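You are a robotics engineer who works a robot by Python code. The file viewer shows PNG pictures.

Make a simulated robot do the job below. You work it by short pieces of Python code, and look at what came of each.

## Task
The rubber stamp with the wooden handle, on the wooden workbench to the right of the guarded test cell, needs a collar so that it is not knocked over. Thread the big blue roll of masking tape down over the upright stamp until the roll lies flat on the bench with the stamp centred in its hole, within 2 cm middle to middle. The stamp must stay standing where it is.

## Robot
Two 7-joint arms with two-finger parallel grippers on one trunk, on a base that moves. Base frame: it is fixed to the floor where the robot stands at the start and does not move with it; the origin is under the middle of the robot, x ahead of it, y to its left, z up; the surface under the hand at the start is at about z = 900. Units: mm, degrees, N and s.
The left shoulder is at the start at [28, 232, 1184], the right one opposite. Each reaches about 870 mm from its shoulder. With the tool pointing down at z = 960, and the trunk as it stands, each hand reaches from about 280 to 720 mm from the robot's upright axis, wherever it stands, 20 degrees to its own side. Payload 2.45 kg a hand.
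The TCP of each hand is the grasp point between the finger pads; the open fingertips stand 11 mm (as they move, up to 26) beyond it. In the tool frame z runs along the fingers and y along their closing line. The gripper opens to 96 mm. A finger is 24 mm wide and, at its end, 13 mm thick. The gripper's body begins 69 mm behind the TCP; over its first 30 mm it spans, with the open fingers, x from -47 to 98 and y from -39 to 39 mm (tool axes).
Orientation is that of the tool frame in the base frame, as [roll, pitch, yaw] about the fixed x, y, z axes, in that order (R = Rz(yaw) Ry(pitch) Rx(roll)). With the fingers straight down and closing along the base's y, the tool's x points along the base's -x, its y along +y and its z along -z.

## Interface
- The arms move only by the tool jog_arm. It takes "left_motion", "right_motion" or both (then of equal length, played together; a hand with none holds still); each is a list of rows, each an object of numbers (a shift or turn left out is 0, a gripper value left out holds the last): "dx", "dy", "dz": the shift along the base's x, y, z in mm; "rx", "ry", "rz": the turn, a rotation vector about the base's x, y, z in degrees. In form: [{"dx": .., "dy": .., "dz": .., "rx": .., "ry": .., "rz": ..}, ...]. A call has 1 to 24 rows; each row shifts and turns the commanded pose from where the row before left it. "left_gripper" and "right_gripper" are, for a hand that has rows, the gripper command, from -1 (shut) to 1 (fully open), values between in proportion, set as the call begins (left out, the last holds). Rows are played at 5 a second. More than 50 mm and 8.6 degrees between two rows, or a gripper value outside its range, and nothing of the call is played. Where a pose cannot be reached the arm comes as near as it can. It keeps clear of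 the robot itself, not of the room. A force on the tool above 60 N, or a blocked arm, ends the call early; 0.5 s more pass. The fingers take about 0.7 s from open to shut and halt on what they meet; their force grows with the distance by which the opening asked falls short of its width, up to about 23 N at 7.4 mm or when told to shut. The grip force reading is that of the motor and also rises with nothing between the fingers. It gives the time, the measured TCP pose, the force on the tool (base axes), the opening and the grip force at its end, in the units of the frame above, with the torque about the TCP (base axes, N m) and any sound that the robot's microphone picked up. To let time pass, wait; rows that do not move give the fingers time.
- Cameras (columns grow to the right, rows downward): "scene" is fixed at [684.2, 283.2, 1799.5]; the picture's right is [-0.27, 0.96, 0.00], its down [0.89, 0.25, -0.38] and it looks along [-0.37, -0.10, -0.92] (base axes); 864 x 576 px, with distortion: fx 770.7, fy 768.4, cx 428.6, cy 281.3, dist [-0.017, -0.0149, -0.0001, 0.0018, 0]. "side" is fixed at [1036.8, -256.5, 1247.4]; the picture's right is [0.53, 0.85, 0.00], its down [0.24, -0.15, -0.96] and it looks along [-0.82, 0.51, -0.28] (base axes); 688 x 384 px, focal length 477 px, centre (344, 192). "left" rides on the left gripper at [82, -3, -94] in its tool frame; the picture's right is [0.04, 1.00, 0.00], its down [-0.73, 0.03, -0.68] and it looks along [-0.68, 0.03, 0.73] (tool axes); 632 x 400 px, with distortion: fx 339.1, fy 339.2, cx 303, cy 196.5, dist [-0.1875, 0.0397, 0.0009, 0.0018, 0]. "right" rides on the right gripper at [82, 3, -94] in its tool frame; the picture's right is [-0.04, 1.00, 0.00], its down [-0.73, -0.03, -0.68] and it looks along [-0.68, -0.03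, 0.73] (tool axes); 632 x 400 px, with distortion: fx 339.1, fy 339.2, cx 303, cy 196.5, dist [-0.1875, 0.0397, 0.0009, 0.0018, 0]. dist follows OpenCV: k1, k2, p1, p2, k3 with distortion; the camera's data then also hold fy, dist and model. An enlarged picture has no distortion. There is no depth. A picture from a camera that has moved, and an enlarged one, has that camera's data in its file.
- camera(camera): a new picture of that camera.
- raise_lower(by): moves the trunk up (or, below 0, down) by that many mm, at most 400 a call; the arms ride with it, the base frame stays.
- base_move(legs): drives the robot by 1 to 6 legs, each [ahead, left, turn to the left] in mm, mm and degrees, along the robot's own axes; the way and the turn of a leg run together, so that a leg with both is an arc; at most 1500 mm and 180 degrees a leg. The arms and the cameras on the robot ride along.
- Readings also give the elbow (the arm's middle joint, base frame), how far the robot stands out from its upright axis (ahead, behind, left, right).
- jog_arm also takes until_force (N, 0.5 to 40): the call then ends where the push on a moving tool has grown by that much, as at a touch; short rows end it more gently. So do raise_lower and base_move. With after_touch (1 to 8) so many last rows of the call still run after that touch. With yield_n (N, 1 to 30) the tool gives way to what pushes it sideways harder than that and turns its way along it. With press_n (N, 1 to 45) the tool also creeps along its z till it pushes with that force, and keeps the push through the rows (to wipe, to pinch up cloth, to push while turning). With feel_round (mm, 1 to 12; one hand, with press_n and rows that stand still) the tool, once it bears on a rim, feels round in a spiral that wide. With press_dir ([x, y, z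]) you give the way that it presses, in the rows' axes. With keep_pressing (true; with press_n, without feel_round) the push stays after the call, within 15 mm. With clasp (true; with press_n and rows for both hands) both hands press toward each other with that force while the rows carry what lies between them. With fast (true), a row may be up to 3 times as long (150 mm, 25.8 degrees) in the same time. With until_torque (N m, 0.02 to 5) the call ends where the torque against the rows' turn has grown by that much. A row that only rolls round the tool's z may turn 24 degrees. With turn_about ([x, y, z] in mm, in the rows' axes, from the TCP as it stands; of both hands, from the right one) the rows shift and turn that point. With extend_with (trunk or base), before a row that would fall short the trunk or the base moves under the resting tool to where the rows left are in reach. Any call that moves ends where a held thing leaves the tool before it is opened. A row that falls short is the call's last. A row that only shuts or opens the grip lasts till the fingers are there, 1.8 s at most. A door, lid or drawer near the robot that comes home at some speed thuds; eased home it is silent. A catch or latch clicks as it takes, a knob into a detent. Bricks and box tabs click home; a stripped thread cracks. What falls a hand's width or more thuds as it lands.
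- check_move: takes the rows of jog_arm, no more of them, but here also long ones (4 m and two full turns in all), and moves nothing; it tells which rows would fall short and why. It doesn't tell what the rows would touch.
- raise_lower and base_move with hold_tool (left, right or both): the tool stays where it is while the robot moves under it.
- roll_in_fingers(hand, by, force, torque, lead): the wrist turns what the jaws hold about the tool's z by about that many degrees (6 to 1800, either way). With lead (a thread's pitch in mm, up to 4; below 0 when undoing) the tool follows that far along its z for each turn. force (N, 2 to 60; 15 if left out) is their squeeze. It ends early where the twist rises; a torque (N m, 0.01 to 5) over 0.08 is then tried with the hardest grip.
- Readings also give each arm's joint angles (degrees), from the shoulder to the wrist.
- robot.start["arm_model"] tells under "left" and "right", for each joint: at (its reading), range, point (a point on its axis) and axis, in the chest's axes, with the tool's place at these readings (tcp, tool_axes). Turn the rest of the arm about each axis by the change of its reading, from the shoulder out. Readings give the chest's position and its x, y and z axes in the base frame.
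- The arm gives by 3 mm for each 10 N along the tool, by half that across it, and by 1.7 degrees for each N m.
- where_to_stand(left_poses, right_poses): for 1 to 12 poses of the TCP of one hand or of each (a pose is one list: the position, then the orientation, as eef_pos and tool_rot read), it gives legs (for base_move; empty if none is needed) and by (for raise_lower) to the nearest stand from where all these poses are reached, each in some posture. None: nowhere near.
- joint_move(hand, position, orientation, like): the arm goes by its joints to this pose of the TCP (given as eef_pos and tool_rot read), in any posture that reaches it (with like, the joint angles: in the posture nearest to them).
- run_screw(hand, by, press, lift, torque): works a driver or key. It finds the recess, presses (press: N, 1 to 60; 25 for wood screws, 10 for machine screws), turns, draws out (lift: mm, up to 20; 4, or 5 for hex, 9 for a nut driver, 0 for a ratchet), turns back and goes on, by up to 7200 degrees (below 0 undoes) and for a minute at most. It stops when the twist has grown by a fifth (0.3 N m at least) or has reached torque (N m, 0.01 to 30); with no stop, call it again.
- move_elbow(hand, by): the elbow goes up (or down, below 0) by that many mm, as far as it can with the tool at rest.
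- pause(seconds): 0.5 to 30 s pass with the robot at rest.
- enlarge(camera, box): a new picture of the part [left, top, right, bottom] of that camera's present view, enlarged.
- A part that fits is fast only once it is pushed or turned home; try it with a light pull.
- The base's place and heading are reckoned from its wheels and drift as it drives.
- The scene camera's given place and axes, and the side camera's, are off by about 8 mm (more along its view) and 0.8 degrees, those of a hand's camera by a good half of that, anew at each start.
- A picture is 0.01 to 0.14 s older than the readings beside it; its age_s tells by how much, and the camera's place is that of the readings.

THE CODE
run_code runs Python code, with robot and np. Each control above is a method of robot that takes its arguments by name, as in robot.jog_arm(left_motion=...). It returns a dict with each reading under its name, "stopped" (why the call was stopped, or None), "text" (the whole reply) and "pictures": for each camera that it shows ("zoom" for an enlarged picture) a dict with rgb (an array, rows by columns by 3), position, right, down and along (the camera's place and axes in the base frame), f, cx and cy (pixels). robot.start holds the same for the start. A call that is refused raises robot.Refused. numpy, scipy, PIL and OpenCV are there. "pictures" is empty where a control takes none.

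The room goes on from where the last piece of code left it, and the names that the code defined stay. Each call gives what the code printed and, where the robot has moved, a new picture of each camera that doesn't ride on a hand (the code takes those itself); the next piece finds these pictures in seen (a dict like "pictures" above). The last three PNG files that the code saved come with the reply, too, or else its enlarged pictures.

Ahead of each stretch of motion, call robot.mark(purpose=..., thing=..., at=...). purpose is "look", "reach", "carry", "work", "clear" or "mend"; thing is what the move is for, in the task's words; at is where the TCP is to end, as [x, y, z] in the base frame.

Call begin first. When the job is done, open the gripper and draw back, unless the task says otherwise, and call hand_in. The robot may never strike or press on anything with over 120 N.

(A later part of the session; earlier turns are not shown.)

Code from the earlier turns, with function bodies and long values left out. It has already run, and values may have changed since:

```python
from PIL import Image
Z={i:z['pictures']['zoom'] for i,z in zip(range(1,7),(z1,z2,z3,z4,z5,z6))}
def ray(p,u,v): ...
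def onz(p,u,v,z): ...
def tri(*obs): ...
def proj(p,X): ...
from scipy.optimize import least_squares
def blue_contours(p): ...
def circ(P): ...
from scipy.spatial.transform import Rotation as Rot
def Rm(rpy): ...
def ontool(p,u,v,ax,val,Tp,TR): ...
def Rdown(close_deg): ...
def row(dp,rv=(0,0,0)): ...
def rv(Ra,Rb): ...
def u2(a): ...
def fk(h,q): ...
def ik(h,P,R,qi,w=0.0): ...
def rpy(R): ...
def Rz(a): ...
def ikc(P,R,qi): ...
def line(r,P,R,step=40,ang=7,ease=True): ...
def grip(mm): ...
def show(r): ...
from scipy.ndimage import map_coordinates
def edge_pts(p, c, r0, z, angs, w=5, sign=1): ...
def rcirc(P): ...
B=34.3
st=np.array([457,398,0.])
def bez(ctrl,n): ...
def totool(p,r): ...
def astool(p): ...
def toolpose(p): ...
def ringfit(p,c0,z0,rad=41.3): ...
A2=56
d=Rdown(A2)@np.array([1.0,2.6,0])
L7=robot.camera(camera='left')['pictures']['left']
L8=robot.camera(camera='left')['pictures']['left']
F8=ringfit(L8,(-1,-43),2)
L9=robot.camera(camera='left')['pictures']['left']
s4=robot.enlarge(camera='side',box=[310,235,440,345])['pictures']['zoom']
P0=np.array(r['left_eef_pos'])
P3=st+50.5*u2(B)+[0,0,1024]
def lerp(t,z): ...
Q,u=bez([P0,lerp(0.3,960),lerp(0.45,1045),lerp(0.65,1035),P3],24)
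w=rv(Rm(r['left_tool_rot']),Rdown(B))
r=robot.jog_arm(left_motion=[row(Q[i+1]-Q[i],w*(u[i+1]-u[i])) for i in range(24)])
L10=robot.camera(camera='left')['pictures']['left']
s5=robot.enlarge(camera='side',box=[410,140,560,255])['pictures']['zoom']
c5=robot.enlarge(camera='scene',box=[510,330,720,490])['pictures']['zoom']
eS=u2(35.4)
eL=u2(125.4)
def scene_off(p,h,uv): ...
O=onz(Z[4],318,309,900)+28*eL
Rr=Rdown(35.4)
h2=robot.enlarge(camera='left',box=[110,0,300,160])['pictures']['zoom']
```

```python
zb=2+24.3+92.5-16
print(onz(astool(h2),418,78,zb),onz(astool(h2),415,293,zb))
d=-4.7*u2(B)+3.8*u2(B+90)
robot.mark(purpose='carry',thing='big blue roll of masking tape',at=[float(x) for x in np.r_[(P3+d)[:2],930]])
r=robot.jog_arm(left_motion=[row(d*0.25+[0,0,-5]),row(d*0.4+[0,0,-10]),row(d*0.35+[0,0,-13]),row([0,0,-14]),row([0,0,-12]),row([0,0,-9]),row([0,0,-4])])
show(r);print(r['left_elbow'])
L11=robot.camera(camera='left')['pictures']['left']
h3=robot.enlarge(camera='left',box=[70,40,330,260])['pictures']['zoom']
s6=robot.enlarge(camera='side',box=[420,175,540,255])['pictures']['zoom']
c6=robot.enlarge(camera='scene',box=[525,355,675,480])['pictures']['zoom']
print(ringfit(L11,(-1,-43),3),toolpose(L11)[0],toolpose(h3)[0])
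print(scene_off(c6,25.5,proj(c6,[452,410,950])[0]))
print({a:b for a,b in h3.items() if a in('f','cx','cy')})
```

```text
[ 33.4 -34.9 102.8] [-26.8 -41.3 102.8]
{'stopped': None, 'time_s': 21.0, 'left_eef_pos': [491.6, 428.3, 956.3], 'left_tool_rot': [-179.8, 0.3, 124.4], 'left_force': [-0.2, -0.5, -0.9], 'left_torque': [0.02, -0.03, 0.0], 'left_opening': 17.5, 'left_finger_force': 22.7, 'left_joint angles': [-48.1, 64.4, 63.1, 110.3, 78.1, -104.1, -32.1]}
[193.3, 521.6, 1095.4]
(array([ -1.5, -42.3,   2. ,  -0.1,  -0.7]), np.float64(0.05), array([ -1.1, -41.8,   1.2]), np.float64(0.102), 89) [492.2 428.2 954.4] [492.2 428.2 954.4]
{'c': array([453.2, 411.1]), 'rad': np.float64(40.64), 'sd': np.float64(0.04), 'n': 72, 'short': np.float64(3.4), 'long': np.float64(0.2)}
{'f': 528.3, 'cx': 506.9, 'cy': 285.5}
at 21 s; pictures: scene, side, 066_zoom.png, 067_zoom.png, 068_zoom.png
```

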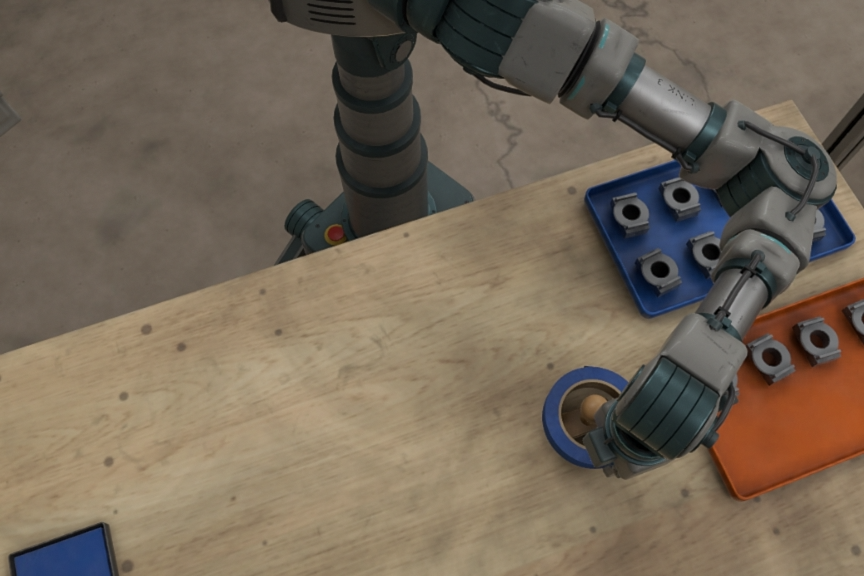

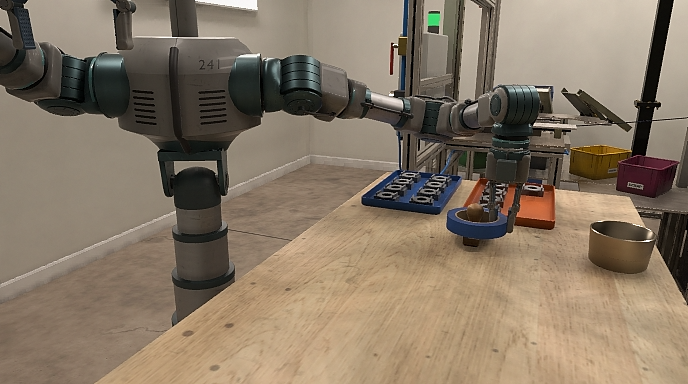

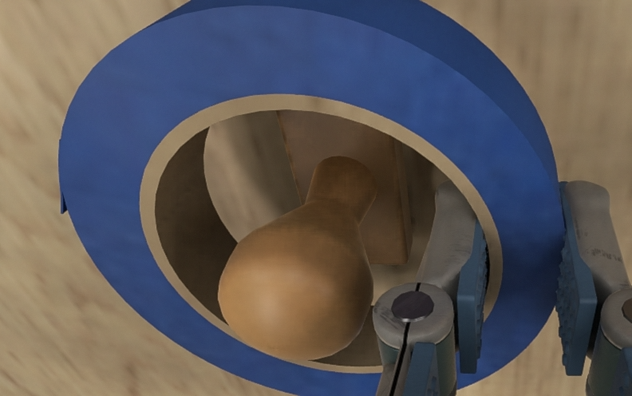

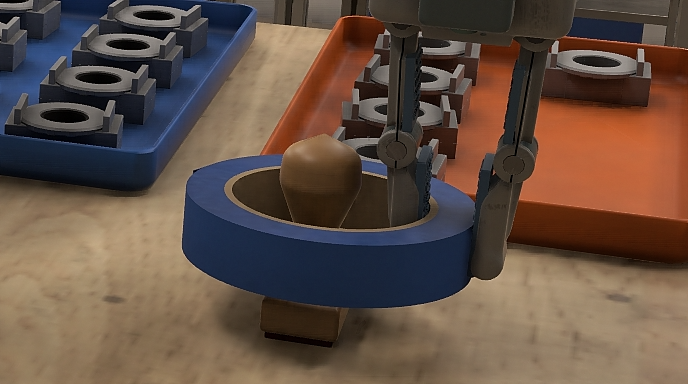

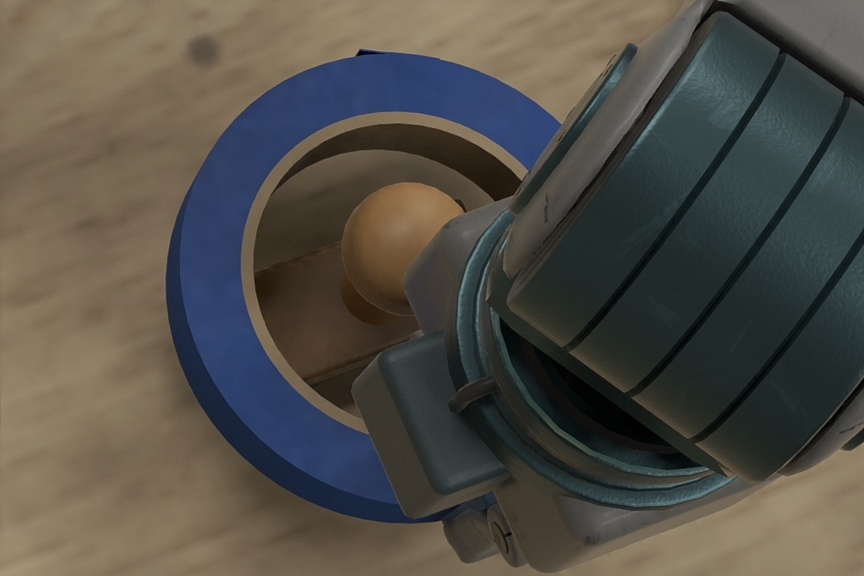

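```python
k=onz(astool(h3),406,263,35.8);print('corner',k,'stamp centre in tool',k+[30,-14,0])
assert abs(k[0]+30+1.5)<2.5
r=robot.jog_arm(left_motion=[row([0,0,-z]) for z in (3,5,5,4,3,2.5,2,1.5,1,1)],until_force=4)
show(r)
h4=robot.enlarge(camera='left',box=[30,0,400,300])['pictures']['zoom']
s7=robot.enlarge(camera='side',box=[420,185,540,265])['pictures']['zoom']
c7=robot.enlarge(camera='scene',box=[525,355,675,480])['pictures']['zoom']
print(scene_off(c7,0,proj(c7,[452,410,925])[0]))
```

```text
corner [-29.8 -31.4  35.8] stamp centre in tool [  0.2 -45.4  35.8]
{'stopped': "stopped in row 4 (left hand): the force on the tool changed by as much as was asked; the commanded pose now lies on the row's line, as far along as the tool got", 'time_s': 22.3, 'left_eef_pos': [494.1, 428.2, 946.9], 'left_tool_rot': [-179.8, 0.3, 124.4], 'left_force': [0.1, -0.6, -1.6], 'left_torque': [0.0, -0.09, 0.02], 'left_opening': 17.5, 'left_finger_force': 22.9, 'left_joint angles': [-48.0, 64.2, 61.4, 109.9, 77.4, -102.5, -32.4]}
{'c': array([451. , 413.9]), 'rad': np.float64(41.67), 'sd': np.float64(0.06), 'n': 73, 'short': np.float64(3.2), 'long': np.float64(3.8)}
at 22 s; pictures: scene, side, 071_zoom.png, 072_zoom.png, 073_zoom.png
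```

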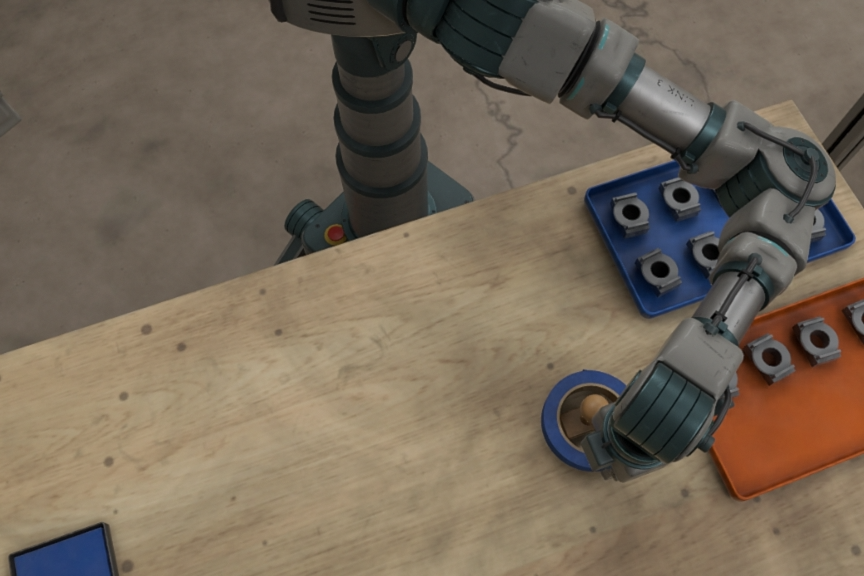

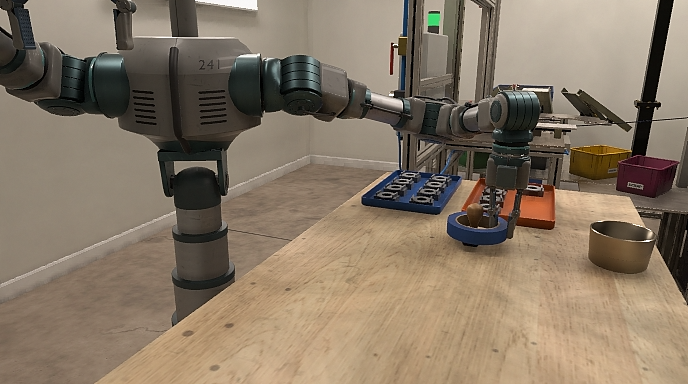

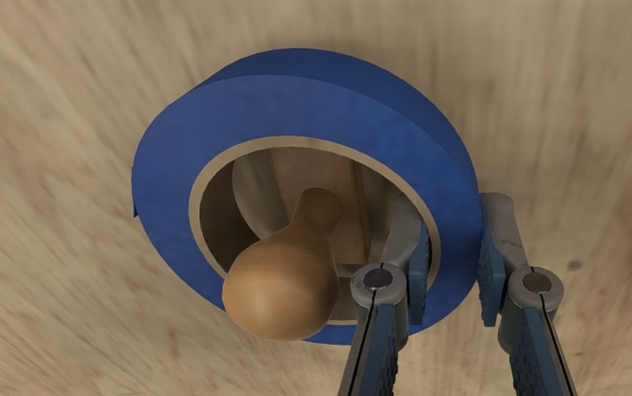

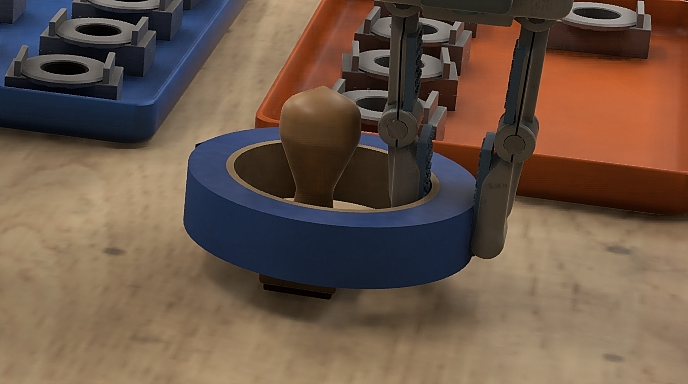

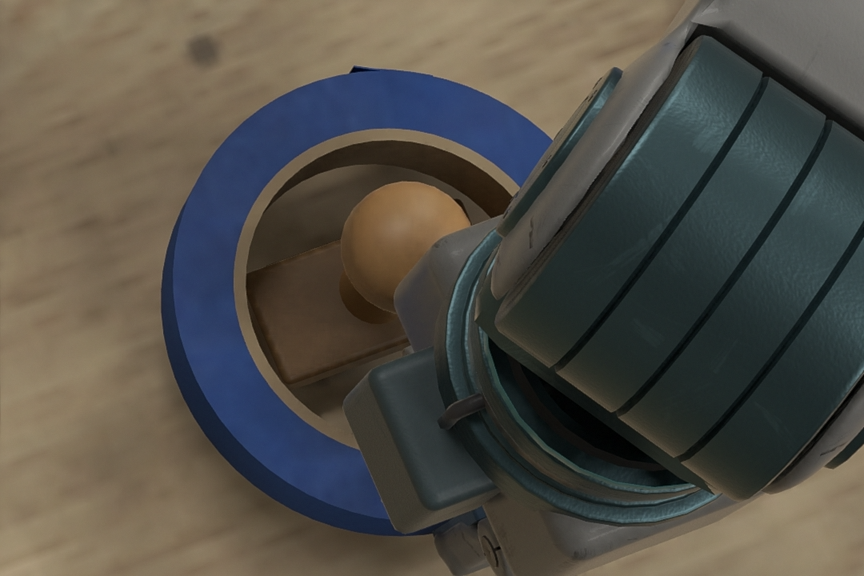

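```python
L12=robot.camera(camera='left')['pictures']['left']
def ringfit3(q,x0,rad=41.3,angs=np.arange(0,360,3)):
    im=q['rgb'].astype(float);b=im[...,2]-im[...,0];x=np.array(x0,float)
    for w in (6,3):
        R=Rot.from_rotvec([x[3],x[4],0],degrees=True).as_matrix();E=[]
        for a in angs:
            rs=np.linspace(rad-w,rad+w,121);uv=proj(q,x[:3]+rs[:,None]*(R@u2(a)))
            if uv.min()<1 or uv[:,0].max()>b.shape[1]-2 or uv[:,1].max()>b.shape[0]-2: continue
            s=map_coordinates(b,[uv[:,1],uv[:,0]],order=1)
            if not(s[:5].mean()<-8 and s[-5:].mean()>25):continue
            E.append(uv[np.argmax(np.convolve(np.gradient(s),np.ones(9)/9,'same'))])
        rs=[ray(q,u,v) for u,v in E];o=rs[0][0];D=np.array([d for _,d in rs])
        def f(x):
            n=Rot.from_rotvec([x[3],x[4],0],degrees=True).apply([0,0,1]);t=((x[:3]-o)@n)/(D@n)
            return np.linalg.norm(o+D*t[:,None]-x[:3],axis=1)-rad
        s=least_squares(f,x,loss='soft_l1',f_scale=0.3);s=least_squares(f,s.x,loss='cauchy',f_scale=0.15);x=s.x
    return x,round(np.median(abs(s.fun)),3),len(E)
for n,p in (('L8',L8),('h3',h3),('L12',L12),('h4',h4)):print(n,ringfit3(astool(p),[-1.5,-42.3,2,0,0]),toolpose(p)[0])
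print(scene_off(c7,16.5,proj(c7,[452,410,941])[0]))
for p,h in ((c6,25.5),(c7,16.5)):print(ringfit3(p,[453,411,924.5+h,0,0],rad=40.55))
P=np.array([onz(Z[2],u,v,916) for u,v in [(250,259),(525,162),(585,292),(309,397)]]);print(P,np.linalg.norm(P[0]-P[2]),np.linalg.norm(P[1]-P[3]))
h5=robot.enlarge(camera='left',box=[85,70,305,260])['pictures']['zoom']
print({a:b for a,b in h5.items() if a in('f','cx','cy')})
c8=robot.enlarge(camera='scene',box=[550,378,630,452])['pictures']['zoom']
print({a:b for a,b in c8.items() if a in('f','cx','cy')})
def gam(im,g=0.55): return (255*(im/255.)**g).astype(np.uint8)
Image.fromarray(gam(h5['rgb'])).resize((1264,792),Image.LANCZOS).save('h5.png')
Image.fromarray(gam(c8['rgb'])).save('c8.png')
```

```text
L8 (array([ -1.2, -42.2,   1.9,   0.4,  -0.5]), np.float64(0.046), 97) [581.  106.4 928.9]
h3 (array([ -1.7, -42.3,   2. ,   0. ,  -0.8]), np.float64(0.033), 97) [492.2 428.2 954.4]
L12 (array([ -1.8, -42.2,   1.3,   0.6,   0.5]), np.float64(0.041), 78) [494.4 427.2 944.9]
h4 (array([ -1.8, -42.1,   1.3,   0.6,   0.5]), np.float64(0.02), 79) [494.4 427.2 944.9]
{'c': array([455.4, 411.4]), 'rad': np.float64(40.89), 'sd': np.float64(0.05), 'n': 72, 'short': np.float64(5.4), 'long': np.float64(-0.8)}
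(array([454.4, 410.5, 954.2,   0. ,  -0.5]), np.float64(0.015), 72)
(array([456.5, 410.6, 945.4,   0.7,   0.4]), np.float64(0.024), 72)
[[455.8 375.5 916. ]
 [421.3 425.4 916. ]
 [444.4 441.9 916. ]
 [479.9 392.6 916. ]] 67.40669095267562 67.22277851162067
{'f': 629.4, 'cx': 543.5, 'cy': 266.1}
{'f': 5969.1, 'cx': -818.6, 'cy': -751.8}
at 22 s; pictures: h5.png, c8.png
```

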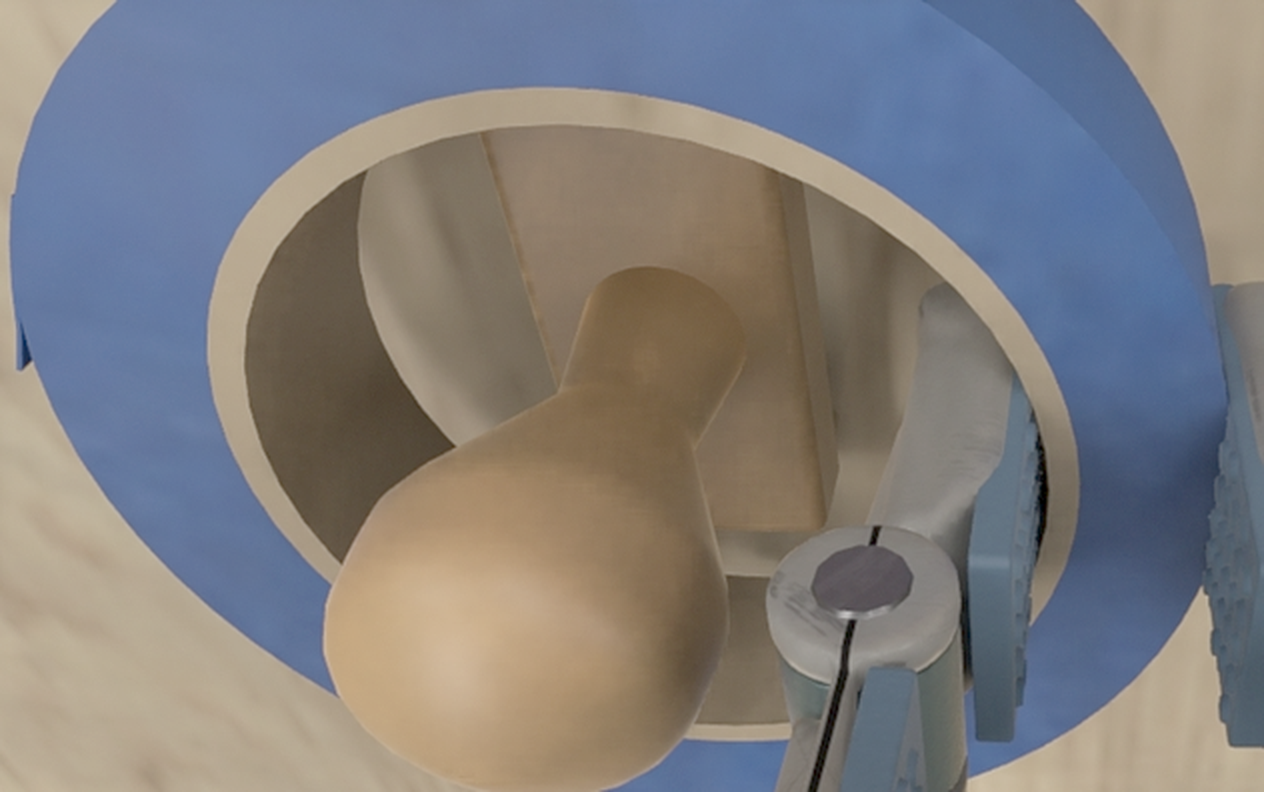

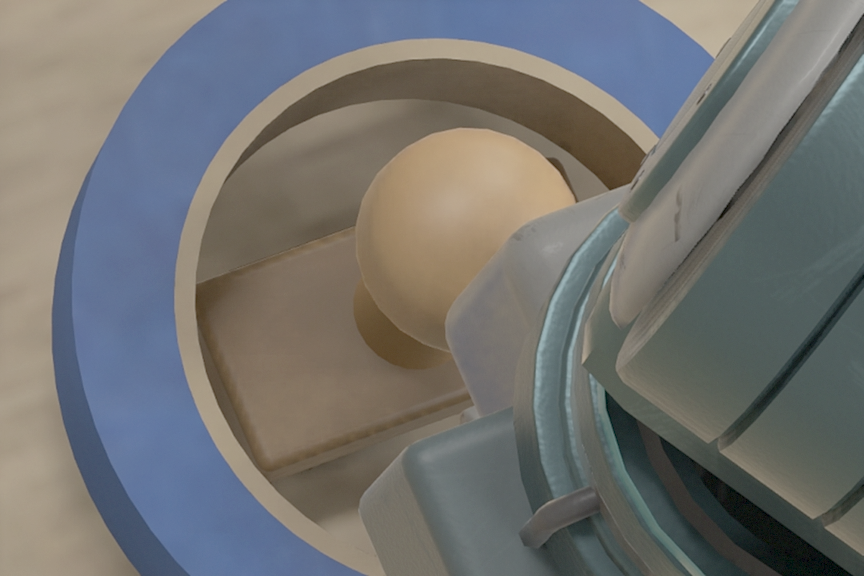

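```python
cb=circ(np.array([onz(c8,u,v,916) for u,v in [(229,177),(300,123),(410,99),(520,125),(607,188)]]));print(cb)
sm=P.mean(0);o=np.r_[cb[0],916]-sm;print('short',o@eS,'long',o@eL,[round(np.linalg.norm(p[:2]-cb[0]),1) for p in P])
ct=circ(np.array([onz(c8,u,v,940.3) for u,v in [(195,292),(440,59),(645,154),(318,525),(229,177)]]));print(ct)
o=np.r_[ct[0],916]-sm;print('short',o@eS,'long',o@eL)
print(proj(c8,P))
print('knob then/now',onz(Z[2],460,143,961),onz(c8,467,127,961),onz(Z[2],377,218,961),onz(c8,356,232,961))
k=onz(astool(h5),826/2,531/2,26);print('corner',k,'stamp centre in tool',k+[30.5,-14.5,0])
print(onz(astool(h5),482/2,135/2,26),onz(astool(h5),553/2,385/2,26),onz(astool(h5),778/2,178/2,26))
```

```text
(array([455.1, 411.8]), np.float64(37.82), np.float64(0.02))
short 5.580766252503469 long -0.39917834003642033 [np.float64(36.3), np.float64(36.5), np.float64(32.0), np.float64(31.4)]
(array([455.4, 411.6]), np.float64(37.77), np.float64(0.11))
short 5.665249346883536 long -0.6579372672473546
[[186.  288.1]
 [558.1 156.9]
 [639.2 332.8]
 [265.8 474.8]]
knob then/now [434.3 405.4 961. ] [433.9 404.8 961. ] [453.1 392.7 961. ] [453.1 392.5 961. ]
corner [-30.5 -32.8  26. ] stamp centre in tool [  0.  -47.3  26. ]
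[ 22.8 -61.8  26. ] [ -8.2 -62.4  26. ] [ 19.2 -32.6  26. ]
at 22 s; pictures: none, as the robot has not moved
```

```python
d=-3.0*u2(B)+1.0*u2(B+90)
robot.mark(purpose='mend',thing='big blue roll of masking tape',at=[float(x) for x in np.array(r['left_eef_pos'])+d+[0,0,2.5]])
r=robot.jog_arm(left_motion=[row([0,0,2]),row(d*0.4+[0,0,0.7]),row(d*0.6)])
show(r)
def check(h):
    hz=robot.enlarge(camera='left',box=[85,70,305,260])['pictures']['zoom']
    cz=robot.enlarge(camera='scene',box=[550,378,630,452])['pictures']['zoom']
    sz=robot.enlarge(camera='side',box=[420,185,540,265])['pictures']['zoom']
    print(ringfit3(astool(hz),[-1.5,-42.3,2,0,0]),toolpose(hz)[0])
    print(scene_off(cz,h,proj(cz,[452,410,924.5+h])[0]))
    Image.fromarray(gam(hz['rgb'])).resize((1264,792),Image.LANCZOS).save('h.png')
    Image.fromarray(gam(cz['rgb'])).save('c.png');Image.fromarray(gam(sz['rgb'],0.75)).save('s.png')
    return hz,cz,sz
hz,cz,sz=check(19)
```

```text
{'stopped': None, 'time_s': 23.4, 'left_eef_pos': [489.6, 427.3, 949.4], 'left_tool_rot': [-179.9, 0.3, 124.4], 'left_force': [-0.2, -0.4, -1.0], 'left_torque': [0.07, -0.02, -0.01], 'left_opening': 17.5, 'left_finger_force': 22.7, 'left_joint angles': [-48.0, 63.7, 62.1, 110.7, 77.5, -103.3, -32.2]}
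(array([ -1.9, -42. ,   1.2,   0.5,   0.4]), np.float64(0.016), 81) [490.1 425.9 948.9]
{'c': array([451.9, 410.7]), 'rad': np.float64(40.93), 'sd': np.float64(0.05), 'n': 53, 'short': np.float64(2.1), 'long': np.float64(0.7)}
at 23 s; pictures: scene, side, h.png, c.png, s.png
```

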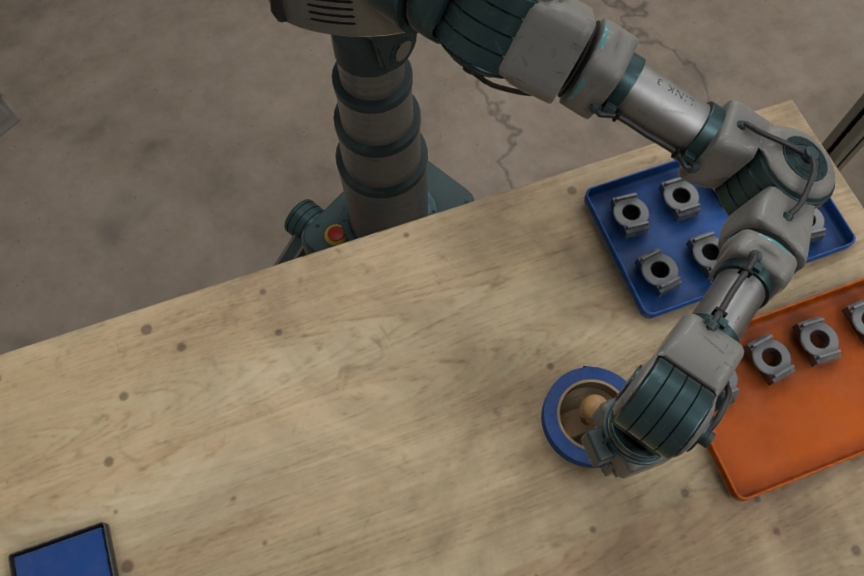

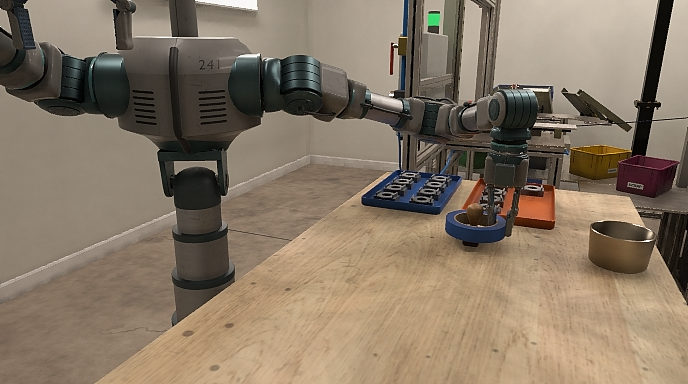

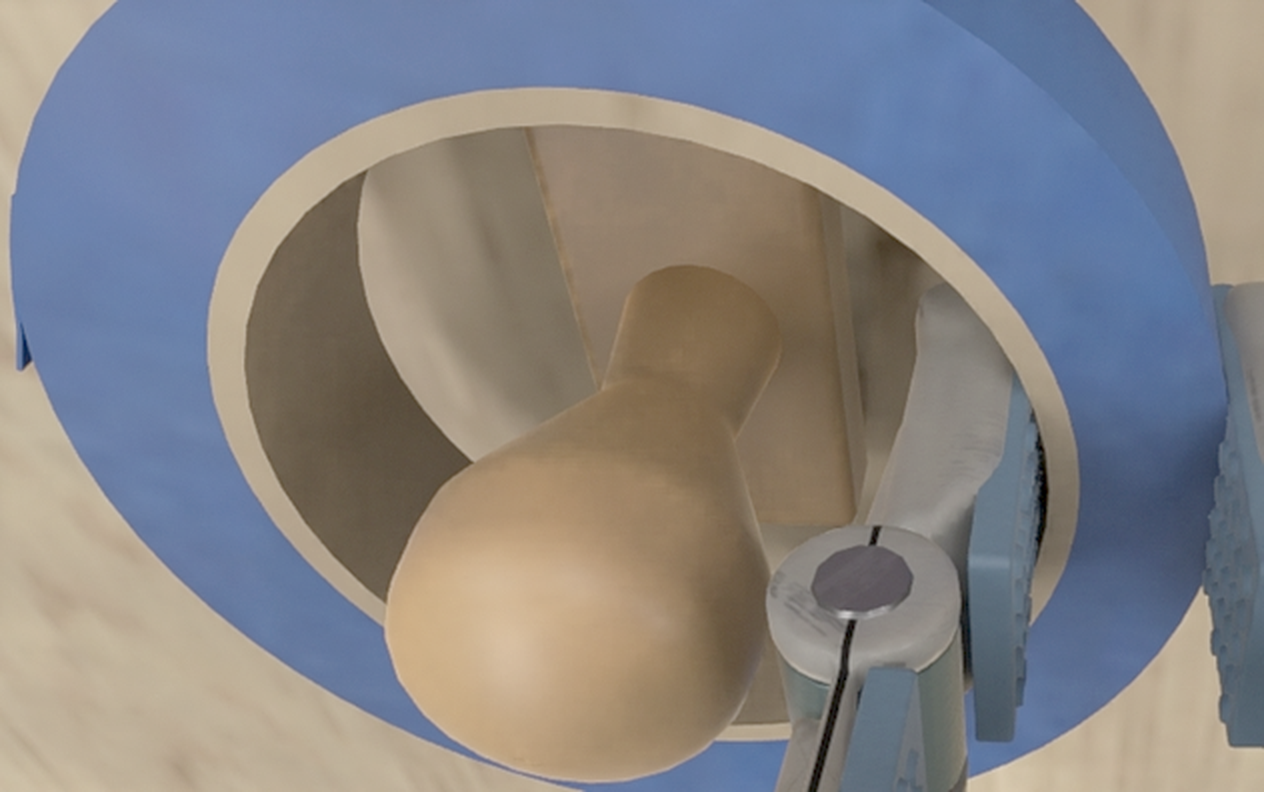

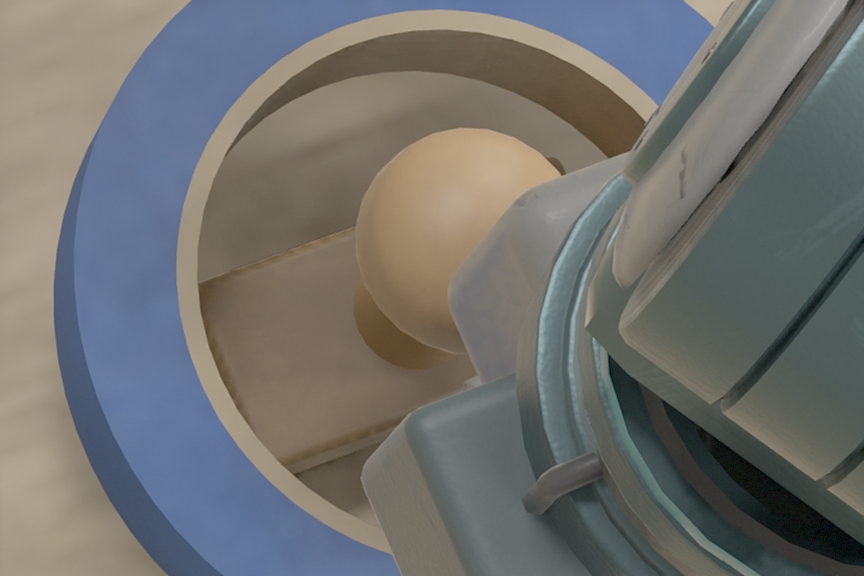

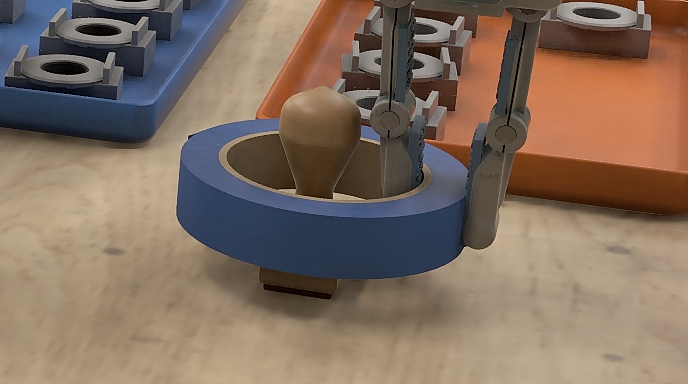

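```python
robot.mark(purpose='carry',thing='big blue roll of masking tape',at=[float(x) for x in np.array(r['left_eef_pos'])+[0,0,-19]])
r=robot.jog_arm(left_motion=[row([0,0,-z]) for z in (2,3,4,4,3,2,1.5,1.5,1,1)],until_force=4)
show(r)
hz,cz,sz=check(max(0,r['left_eef_pos'][2]-930.5))
```

```text
{'stopped': "stopped in row 9 (left hand): the force on the tool changed by as much as was asked; the commanded pose now lies on the row's line, as far along as the tool got", 'time_s': 25.8, 'left_eef_pos': [491.1, 425.8, 928.8], 'left_tool_rot': [-179.8, 0.3, 124.4], 'left_force': [-0.1, -0.7, -0.3], 'left_torque': [0.0, -0.08, 0.02], 'left_opening': 17.5, 'left_finger_force': 23.3, 'left_joint angles': [-48.0, 63.3, 59.1, 110.3, 76.2, -100.4, -32.3]}
(array([ -1.9, -42.1,   1.3,   0.5,   0.3]), np.float64(0.016), 79) [491.6 424.9 928.9]
{'c': array([453. , 409.7]), 'rad': np.float64(40.91), 'sd': np.float64(0.04), 'n': 65, 'short': np.float64(2.5), 'long': np.float64(-0.8)}
at 26 s; pictures: scene, side, h.png, c.png, s.png
```

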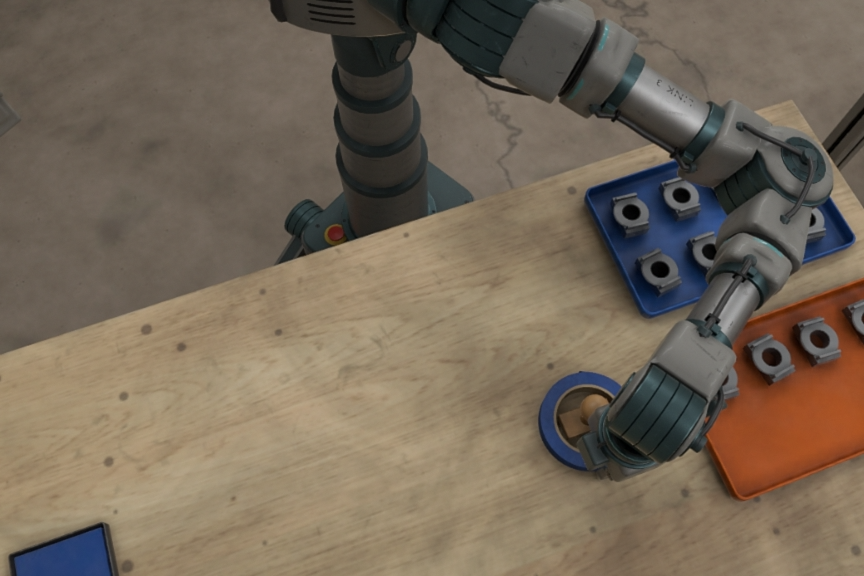

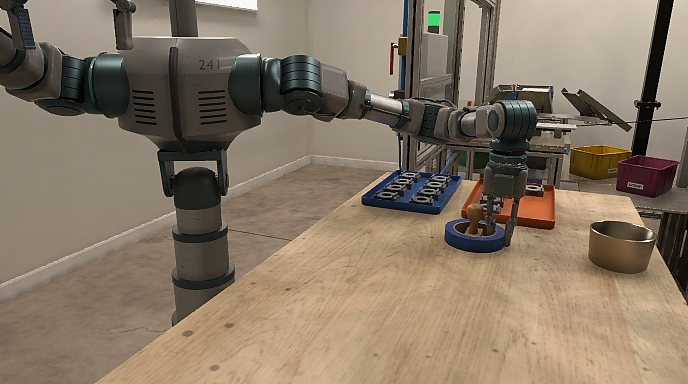

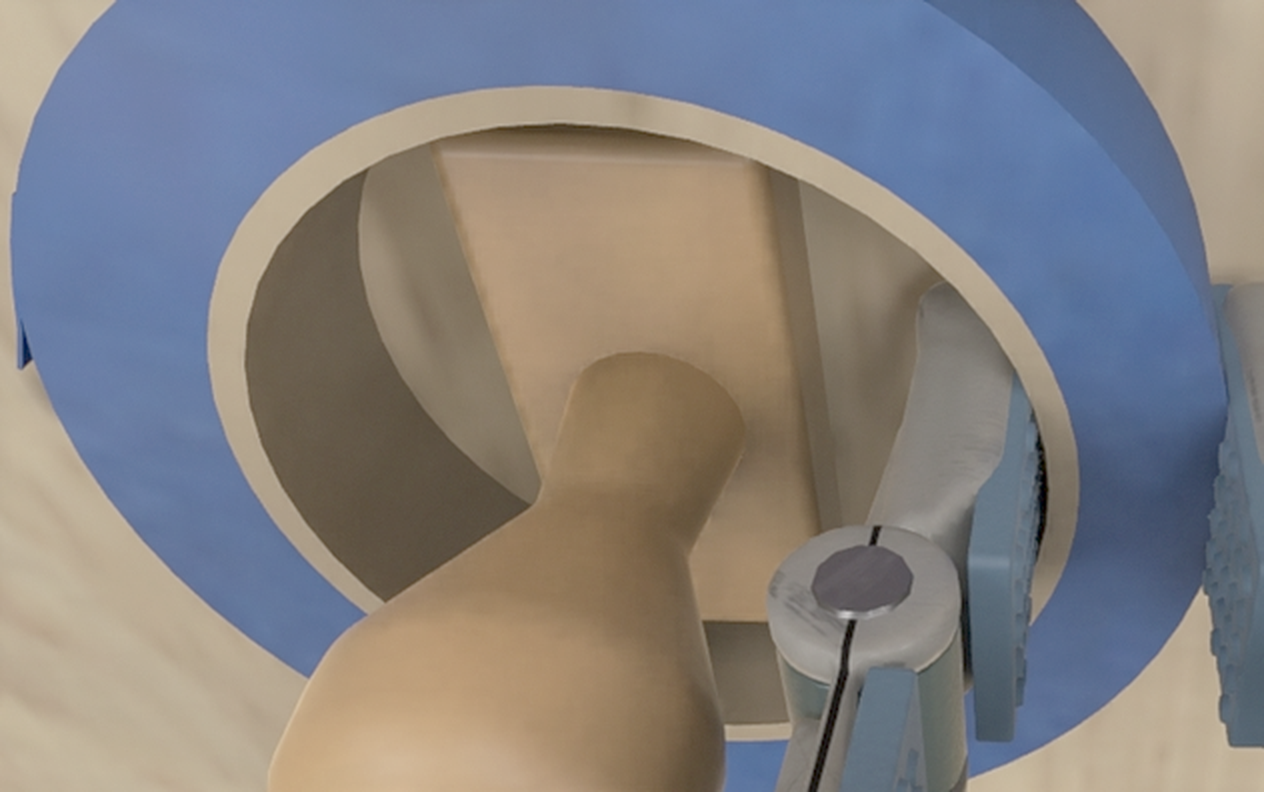

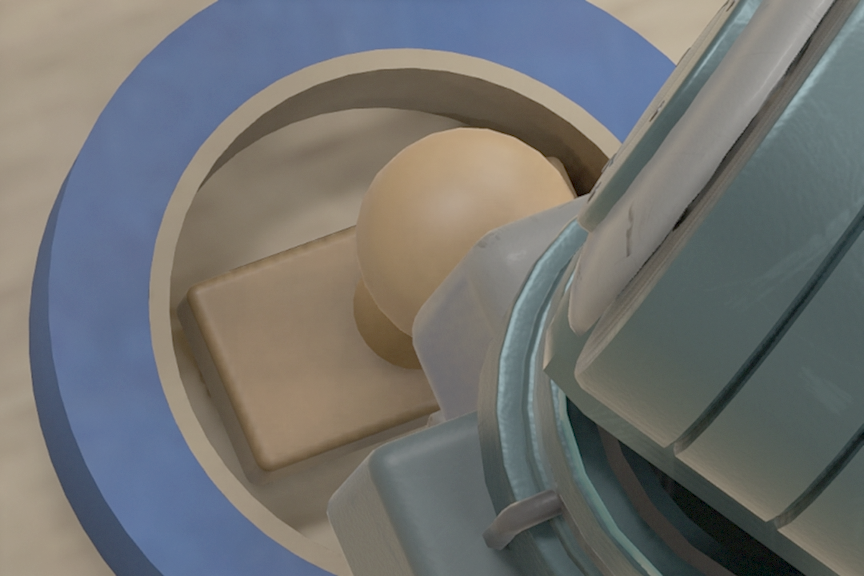

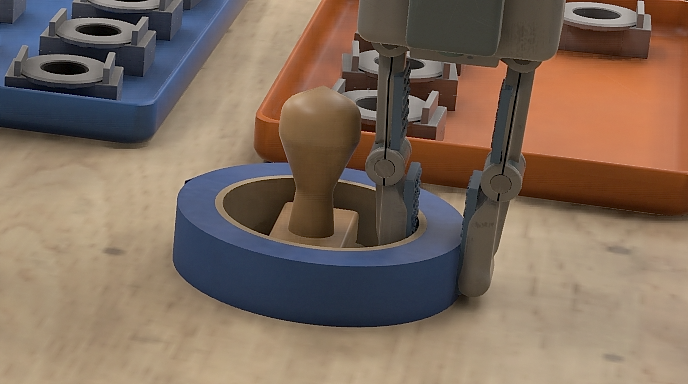

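```python
Pend=np.array(r['left_eef_pos'])+35*u2(B)+[0,0,150]
robot.mark(purpose='clear',thing='big blue roll of masking tape',at=[float(x) for x in Pend])
r=robot.jog_arm(left_motion=[row([0,0,0])]*2,left_gripper=grip(23))
show(r)
hz,cz,sz=check(0)
```

```text
{'stopped': None, 'time_s': 26.8, 'left_eef_pos': [489.6, 425.8, 930.5], 'left_tool_rot': [-179.8, 0.3, 124.4], 'left_force': [0.6, 0.2, 0.9], 'left_torque': [0.0, -0.01, 0.0], 'left_opening': 22.4, 'left_finger_force': 0.1, 'left_joint angles': [-48.0, 63.2, 59.1, 110.3, 76.2, -100.5, -32.3]}
(array([ -1.9, -41.8,   2.2,  -0.3,  -0.2]), np.float64(0.017), 82) [490.9 424.9 928.9]
{'c': array([452.6, 409.4]), 'rad': np.float64(40.69), 'sd': np.float64(0.04), 'n': 64, 'short': np.float64(1.9), 'long': np.float64(-0.7)}
at 27 s; pictures: scene, side, h.png, c.png, s.png
```

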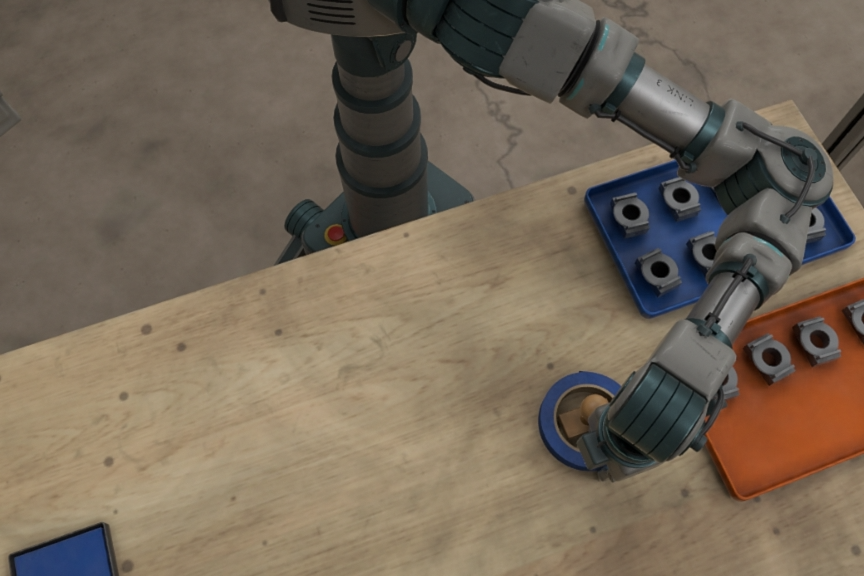

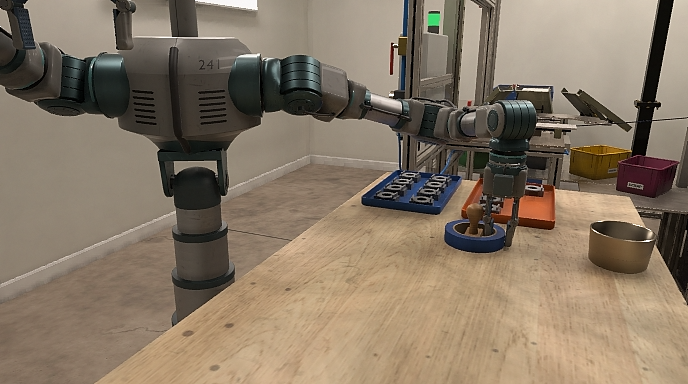

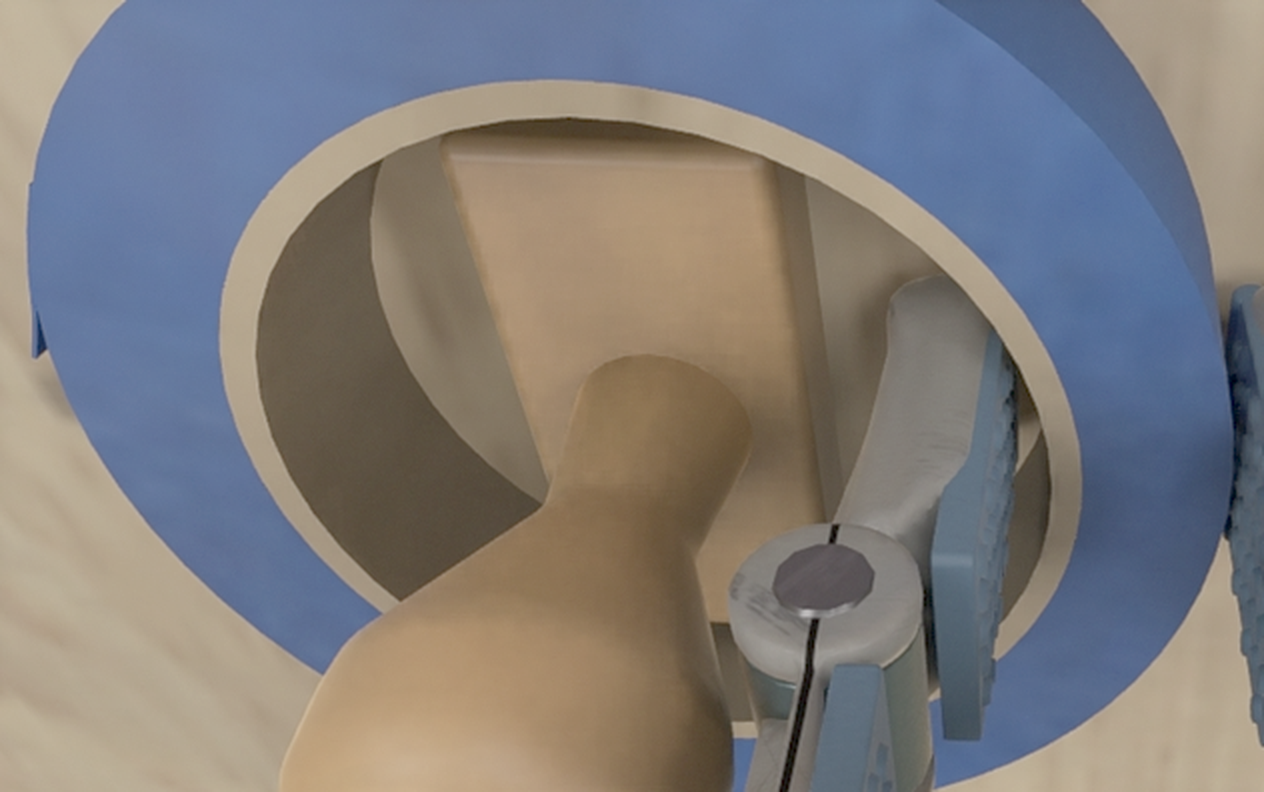

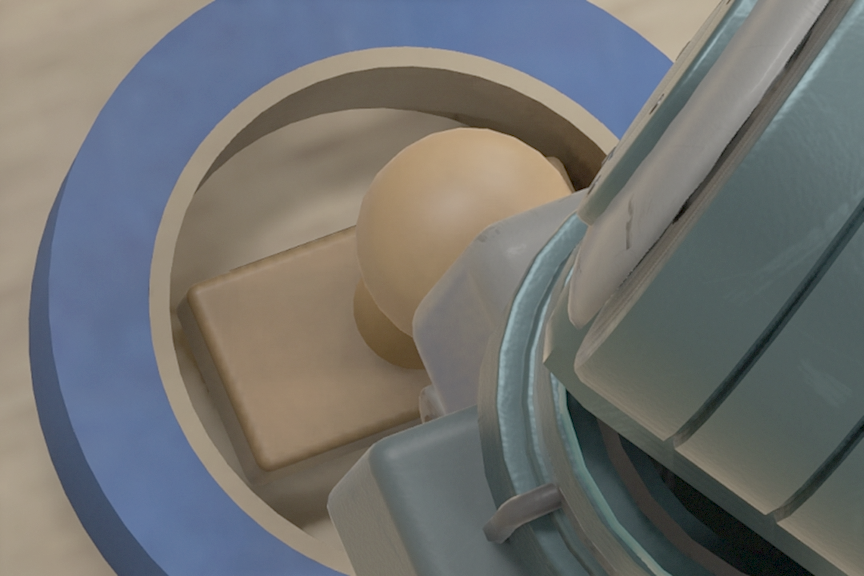

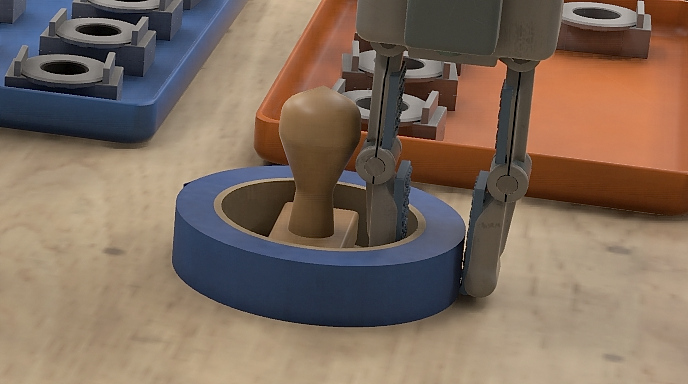

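```python
steps=[(2,0.3,1.2),(3,0.2,1.5),(4,0,1.3),(6,0,0),(9,0,0),(12,2,0),(17,6,0),(21,9,-1),(21,9,-1)]
rows1=[row(o*u2(B)+[0,0,z],t*u2(B+90)) for z,o,t in steps]
rows2=[row(o*u2(B)+[0,0,z],t*u2(B+90)) for z,o,t in [(20,4,-1),(20,3,-1),(10,1.5,0),(5,0,0)]]
ck=robot.check_move(left_motion=rows1+rows2)['text'];print(ck)
assert 'every row' in ck
r=robot.jog_arm(left_motion=rows1,turn_about=[0,0,-24]);show(r)
assert r['stopped'] is None
r=robot.jog_arm(left_motion=rows2,left_gripper=1);show(r)
cz=robot.enlarge(camera='scene',box=[520,355,660,485])['pictures']['zoom']
sz=robot.enlarge(camera='side',box=[420,190,530,260])['pictures']['zoom']
c2=robot.enlarge(camera='scene',box=[530,370,650,470])['pictures']['zoom']
print(scene_off(cz,0,proj(cz,[452,410,924.5])[0]))
print('now',ringfit3(cz,[452,409,924.5,0,0],rad=40.55),'start',ringfit3(Z[1],[571.7,33,924.5,0,0],rad=40.55))
```

```text
every row is in reach
{'stopped': None, 'time_s': 29.1, 'left_eef_pos': [514.2, 442.2, 1029.1], 'left_tool_rot': [-177.5, 0.2, 124.3], 'left_force': [0.8, -0.9, -0.1], 'left_torque': [0.01, 0.01, 0.0], 'left_opening': 22.4, 'left_finger_force': 0.0, 'left_joint angles': [-42.8, 71.3, 68.2, 101.7, 82.8, -114.4, -34.6]}
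{'stopped': None, 'time_s': 31.1, 'left_eef_pos': [519.3, 447.7, 1079.3], 'left_tool_rot': [-179.9, 0.3, 124.5], 'left_force': [-0.3, 0.8, -0.7], 'left_torque': [-0.03, 0.01, -0.04], 'left_opening': 95.3, 'left_finger_force': 0.0, 'left_joint angles': [-56.4, 75.6, 84.8, 99.7, 86.5, -115.7, -34.4]}
{'c': array([452.4, 409.4]), 'rad': np.float64(40.69), 'sd': np.float64(0.06), 'n': 110, 'short': np.float64(1.8), 'long': np.float64(-0.7)}
now (array([453.3, 408.9, 927.8,   0.6,  -0.4]), np.float64(0.018), 110) start (array([571.6,  32.9, 924.3,   0.6,  -0.4]), np.float64(0.023), 120)
at 31 s; pictures: scene, side, 096_zoom.png, 097_zoom.png, 098_zoom.png
```

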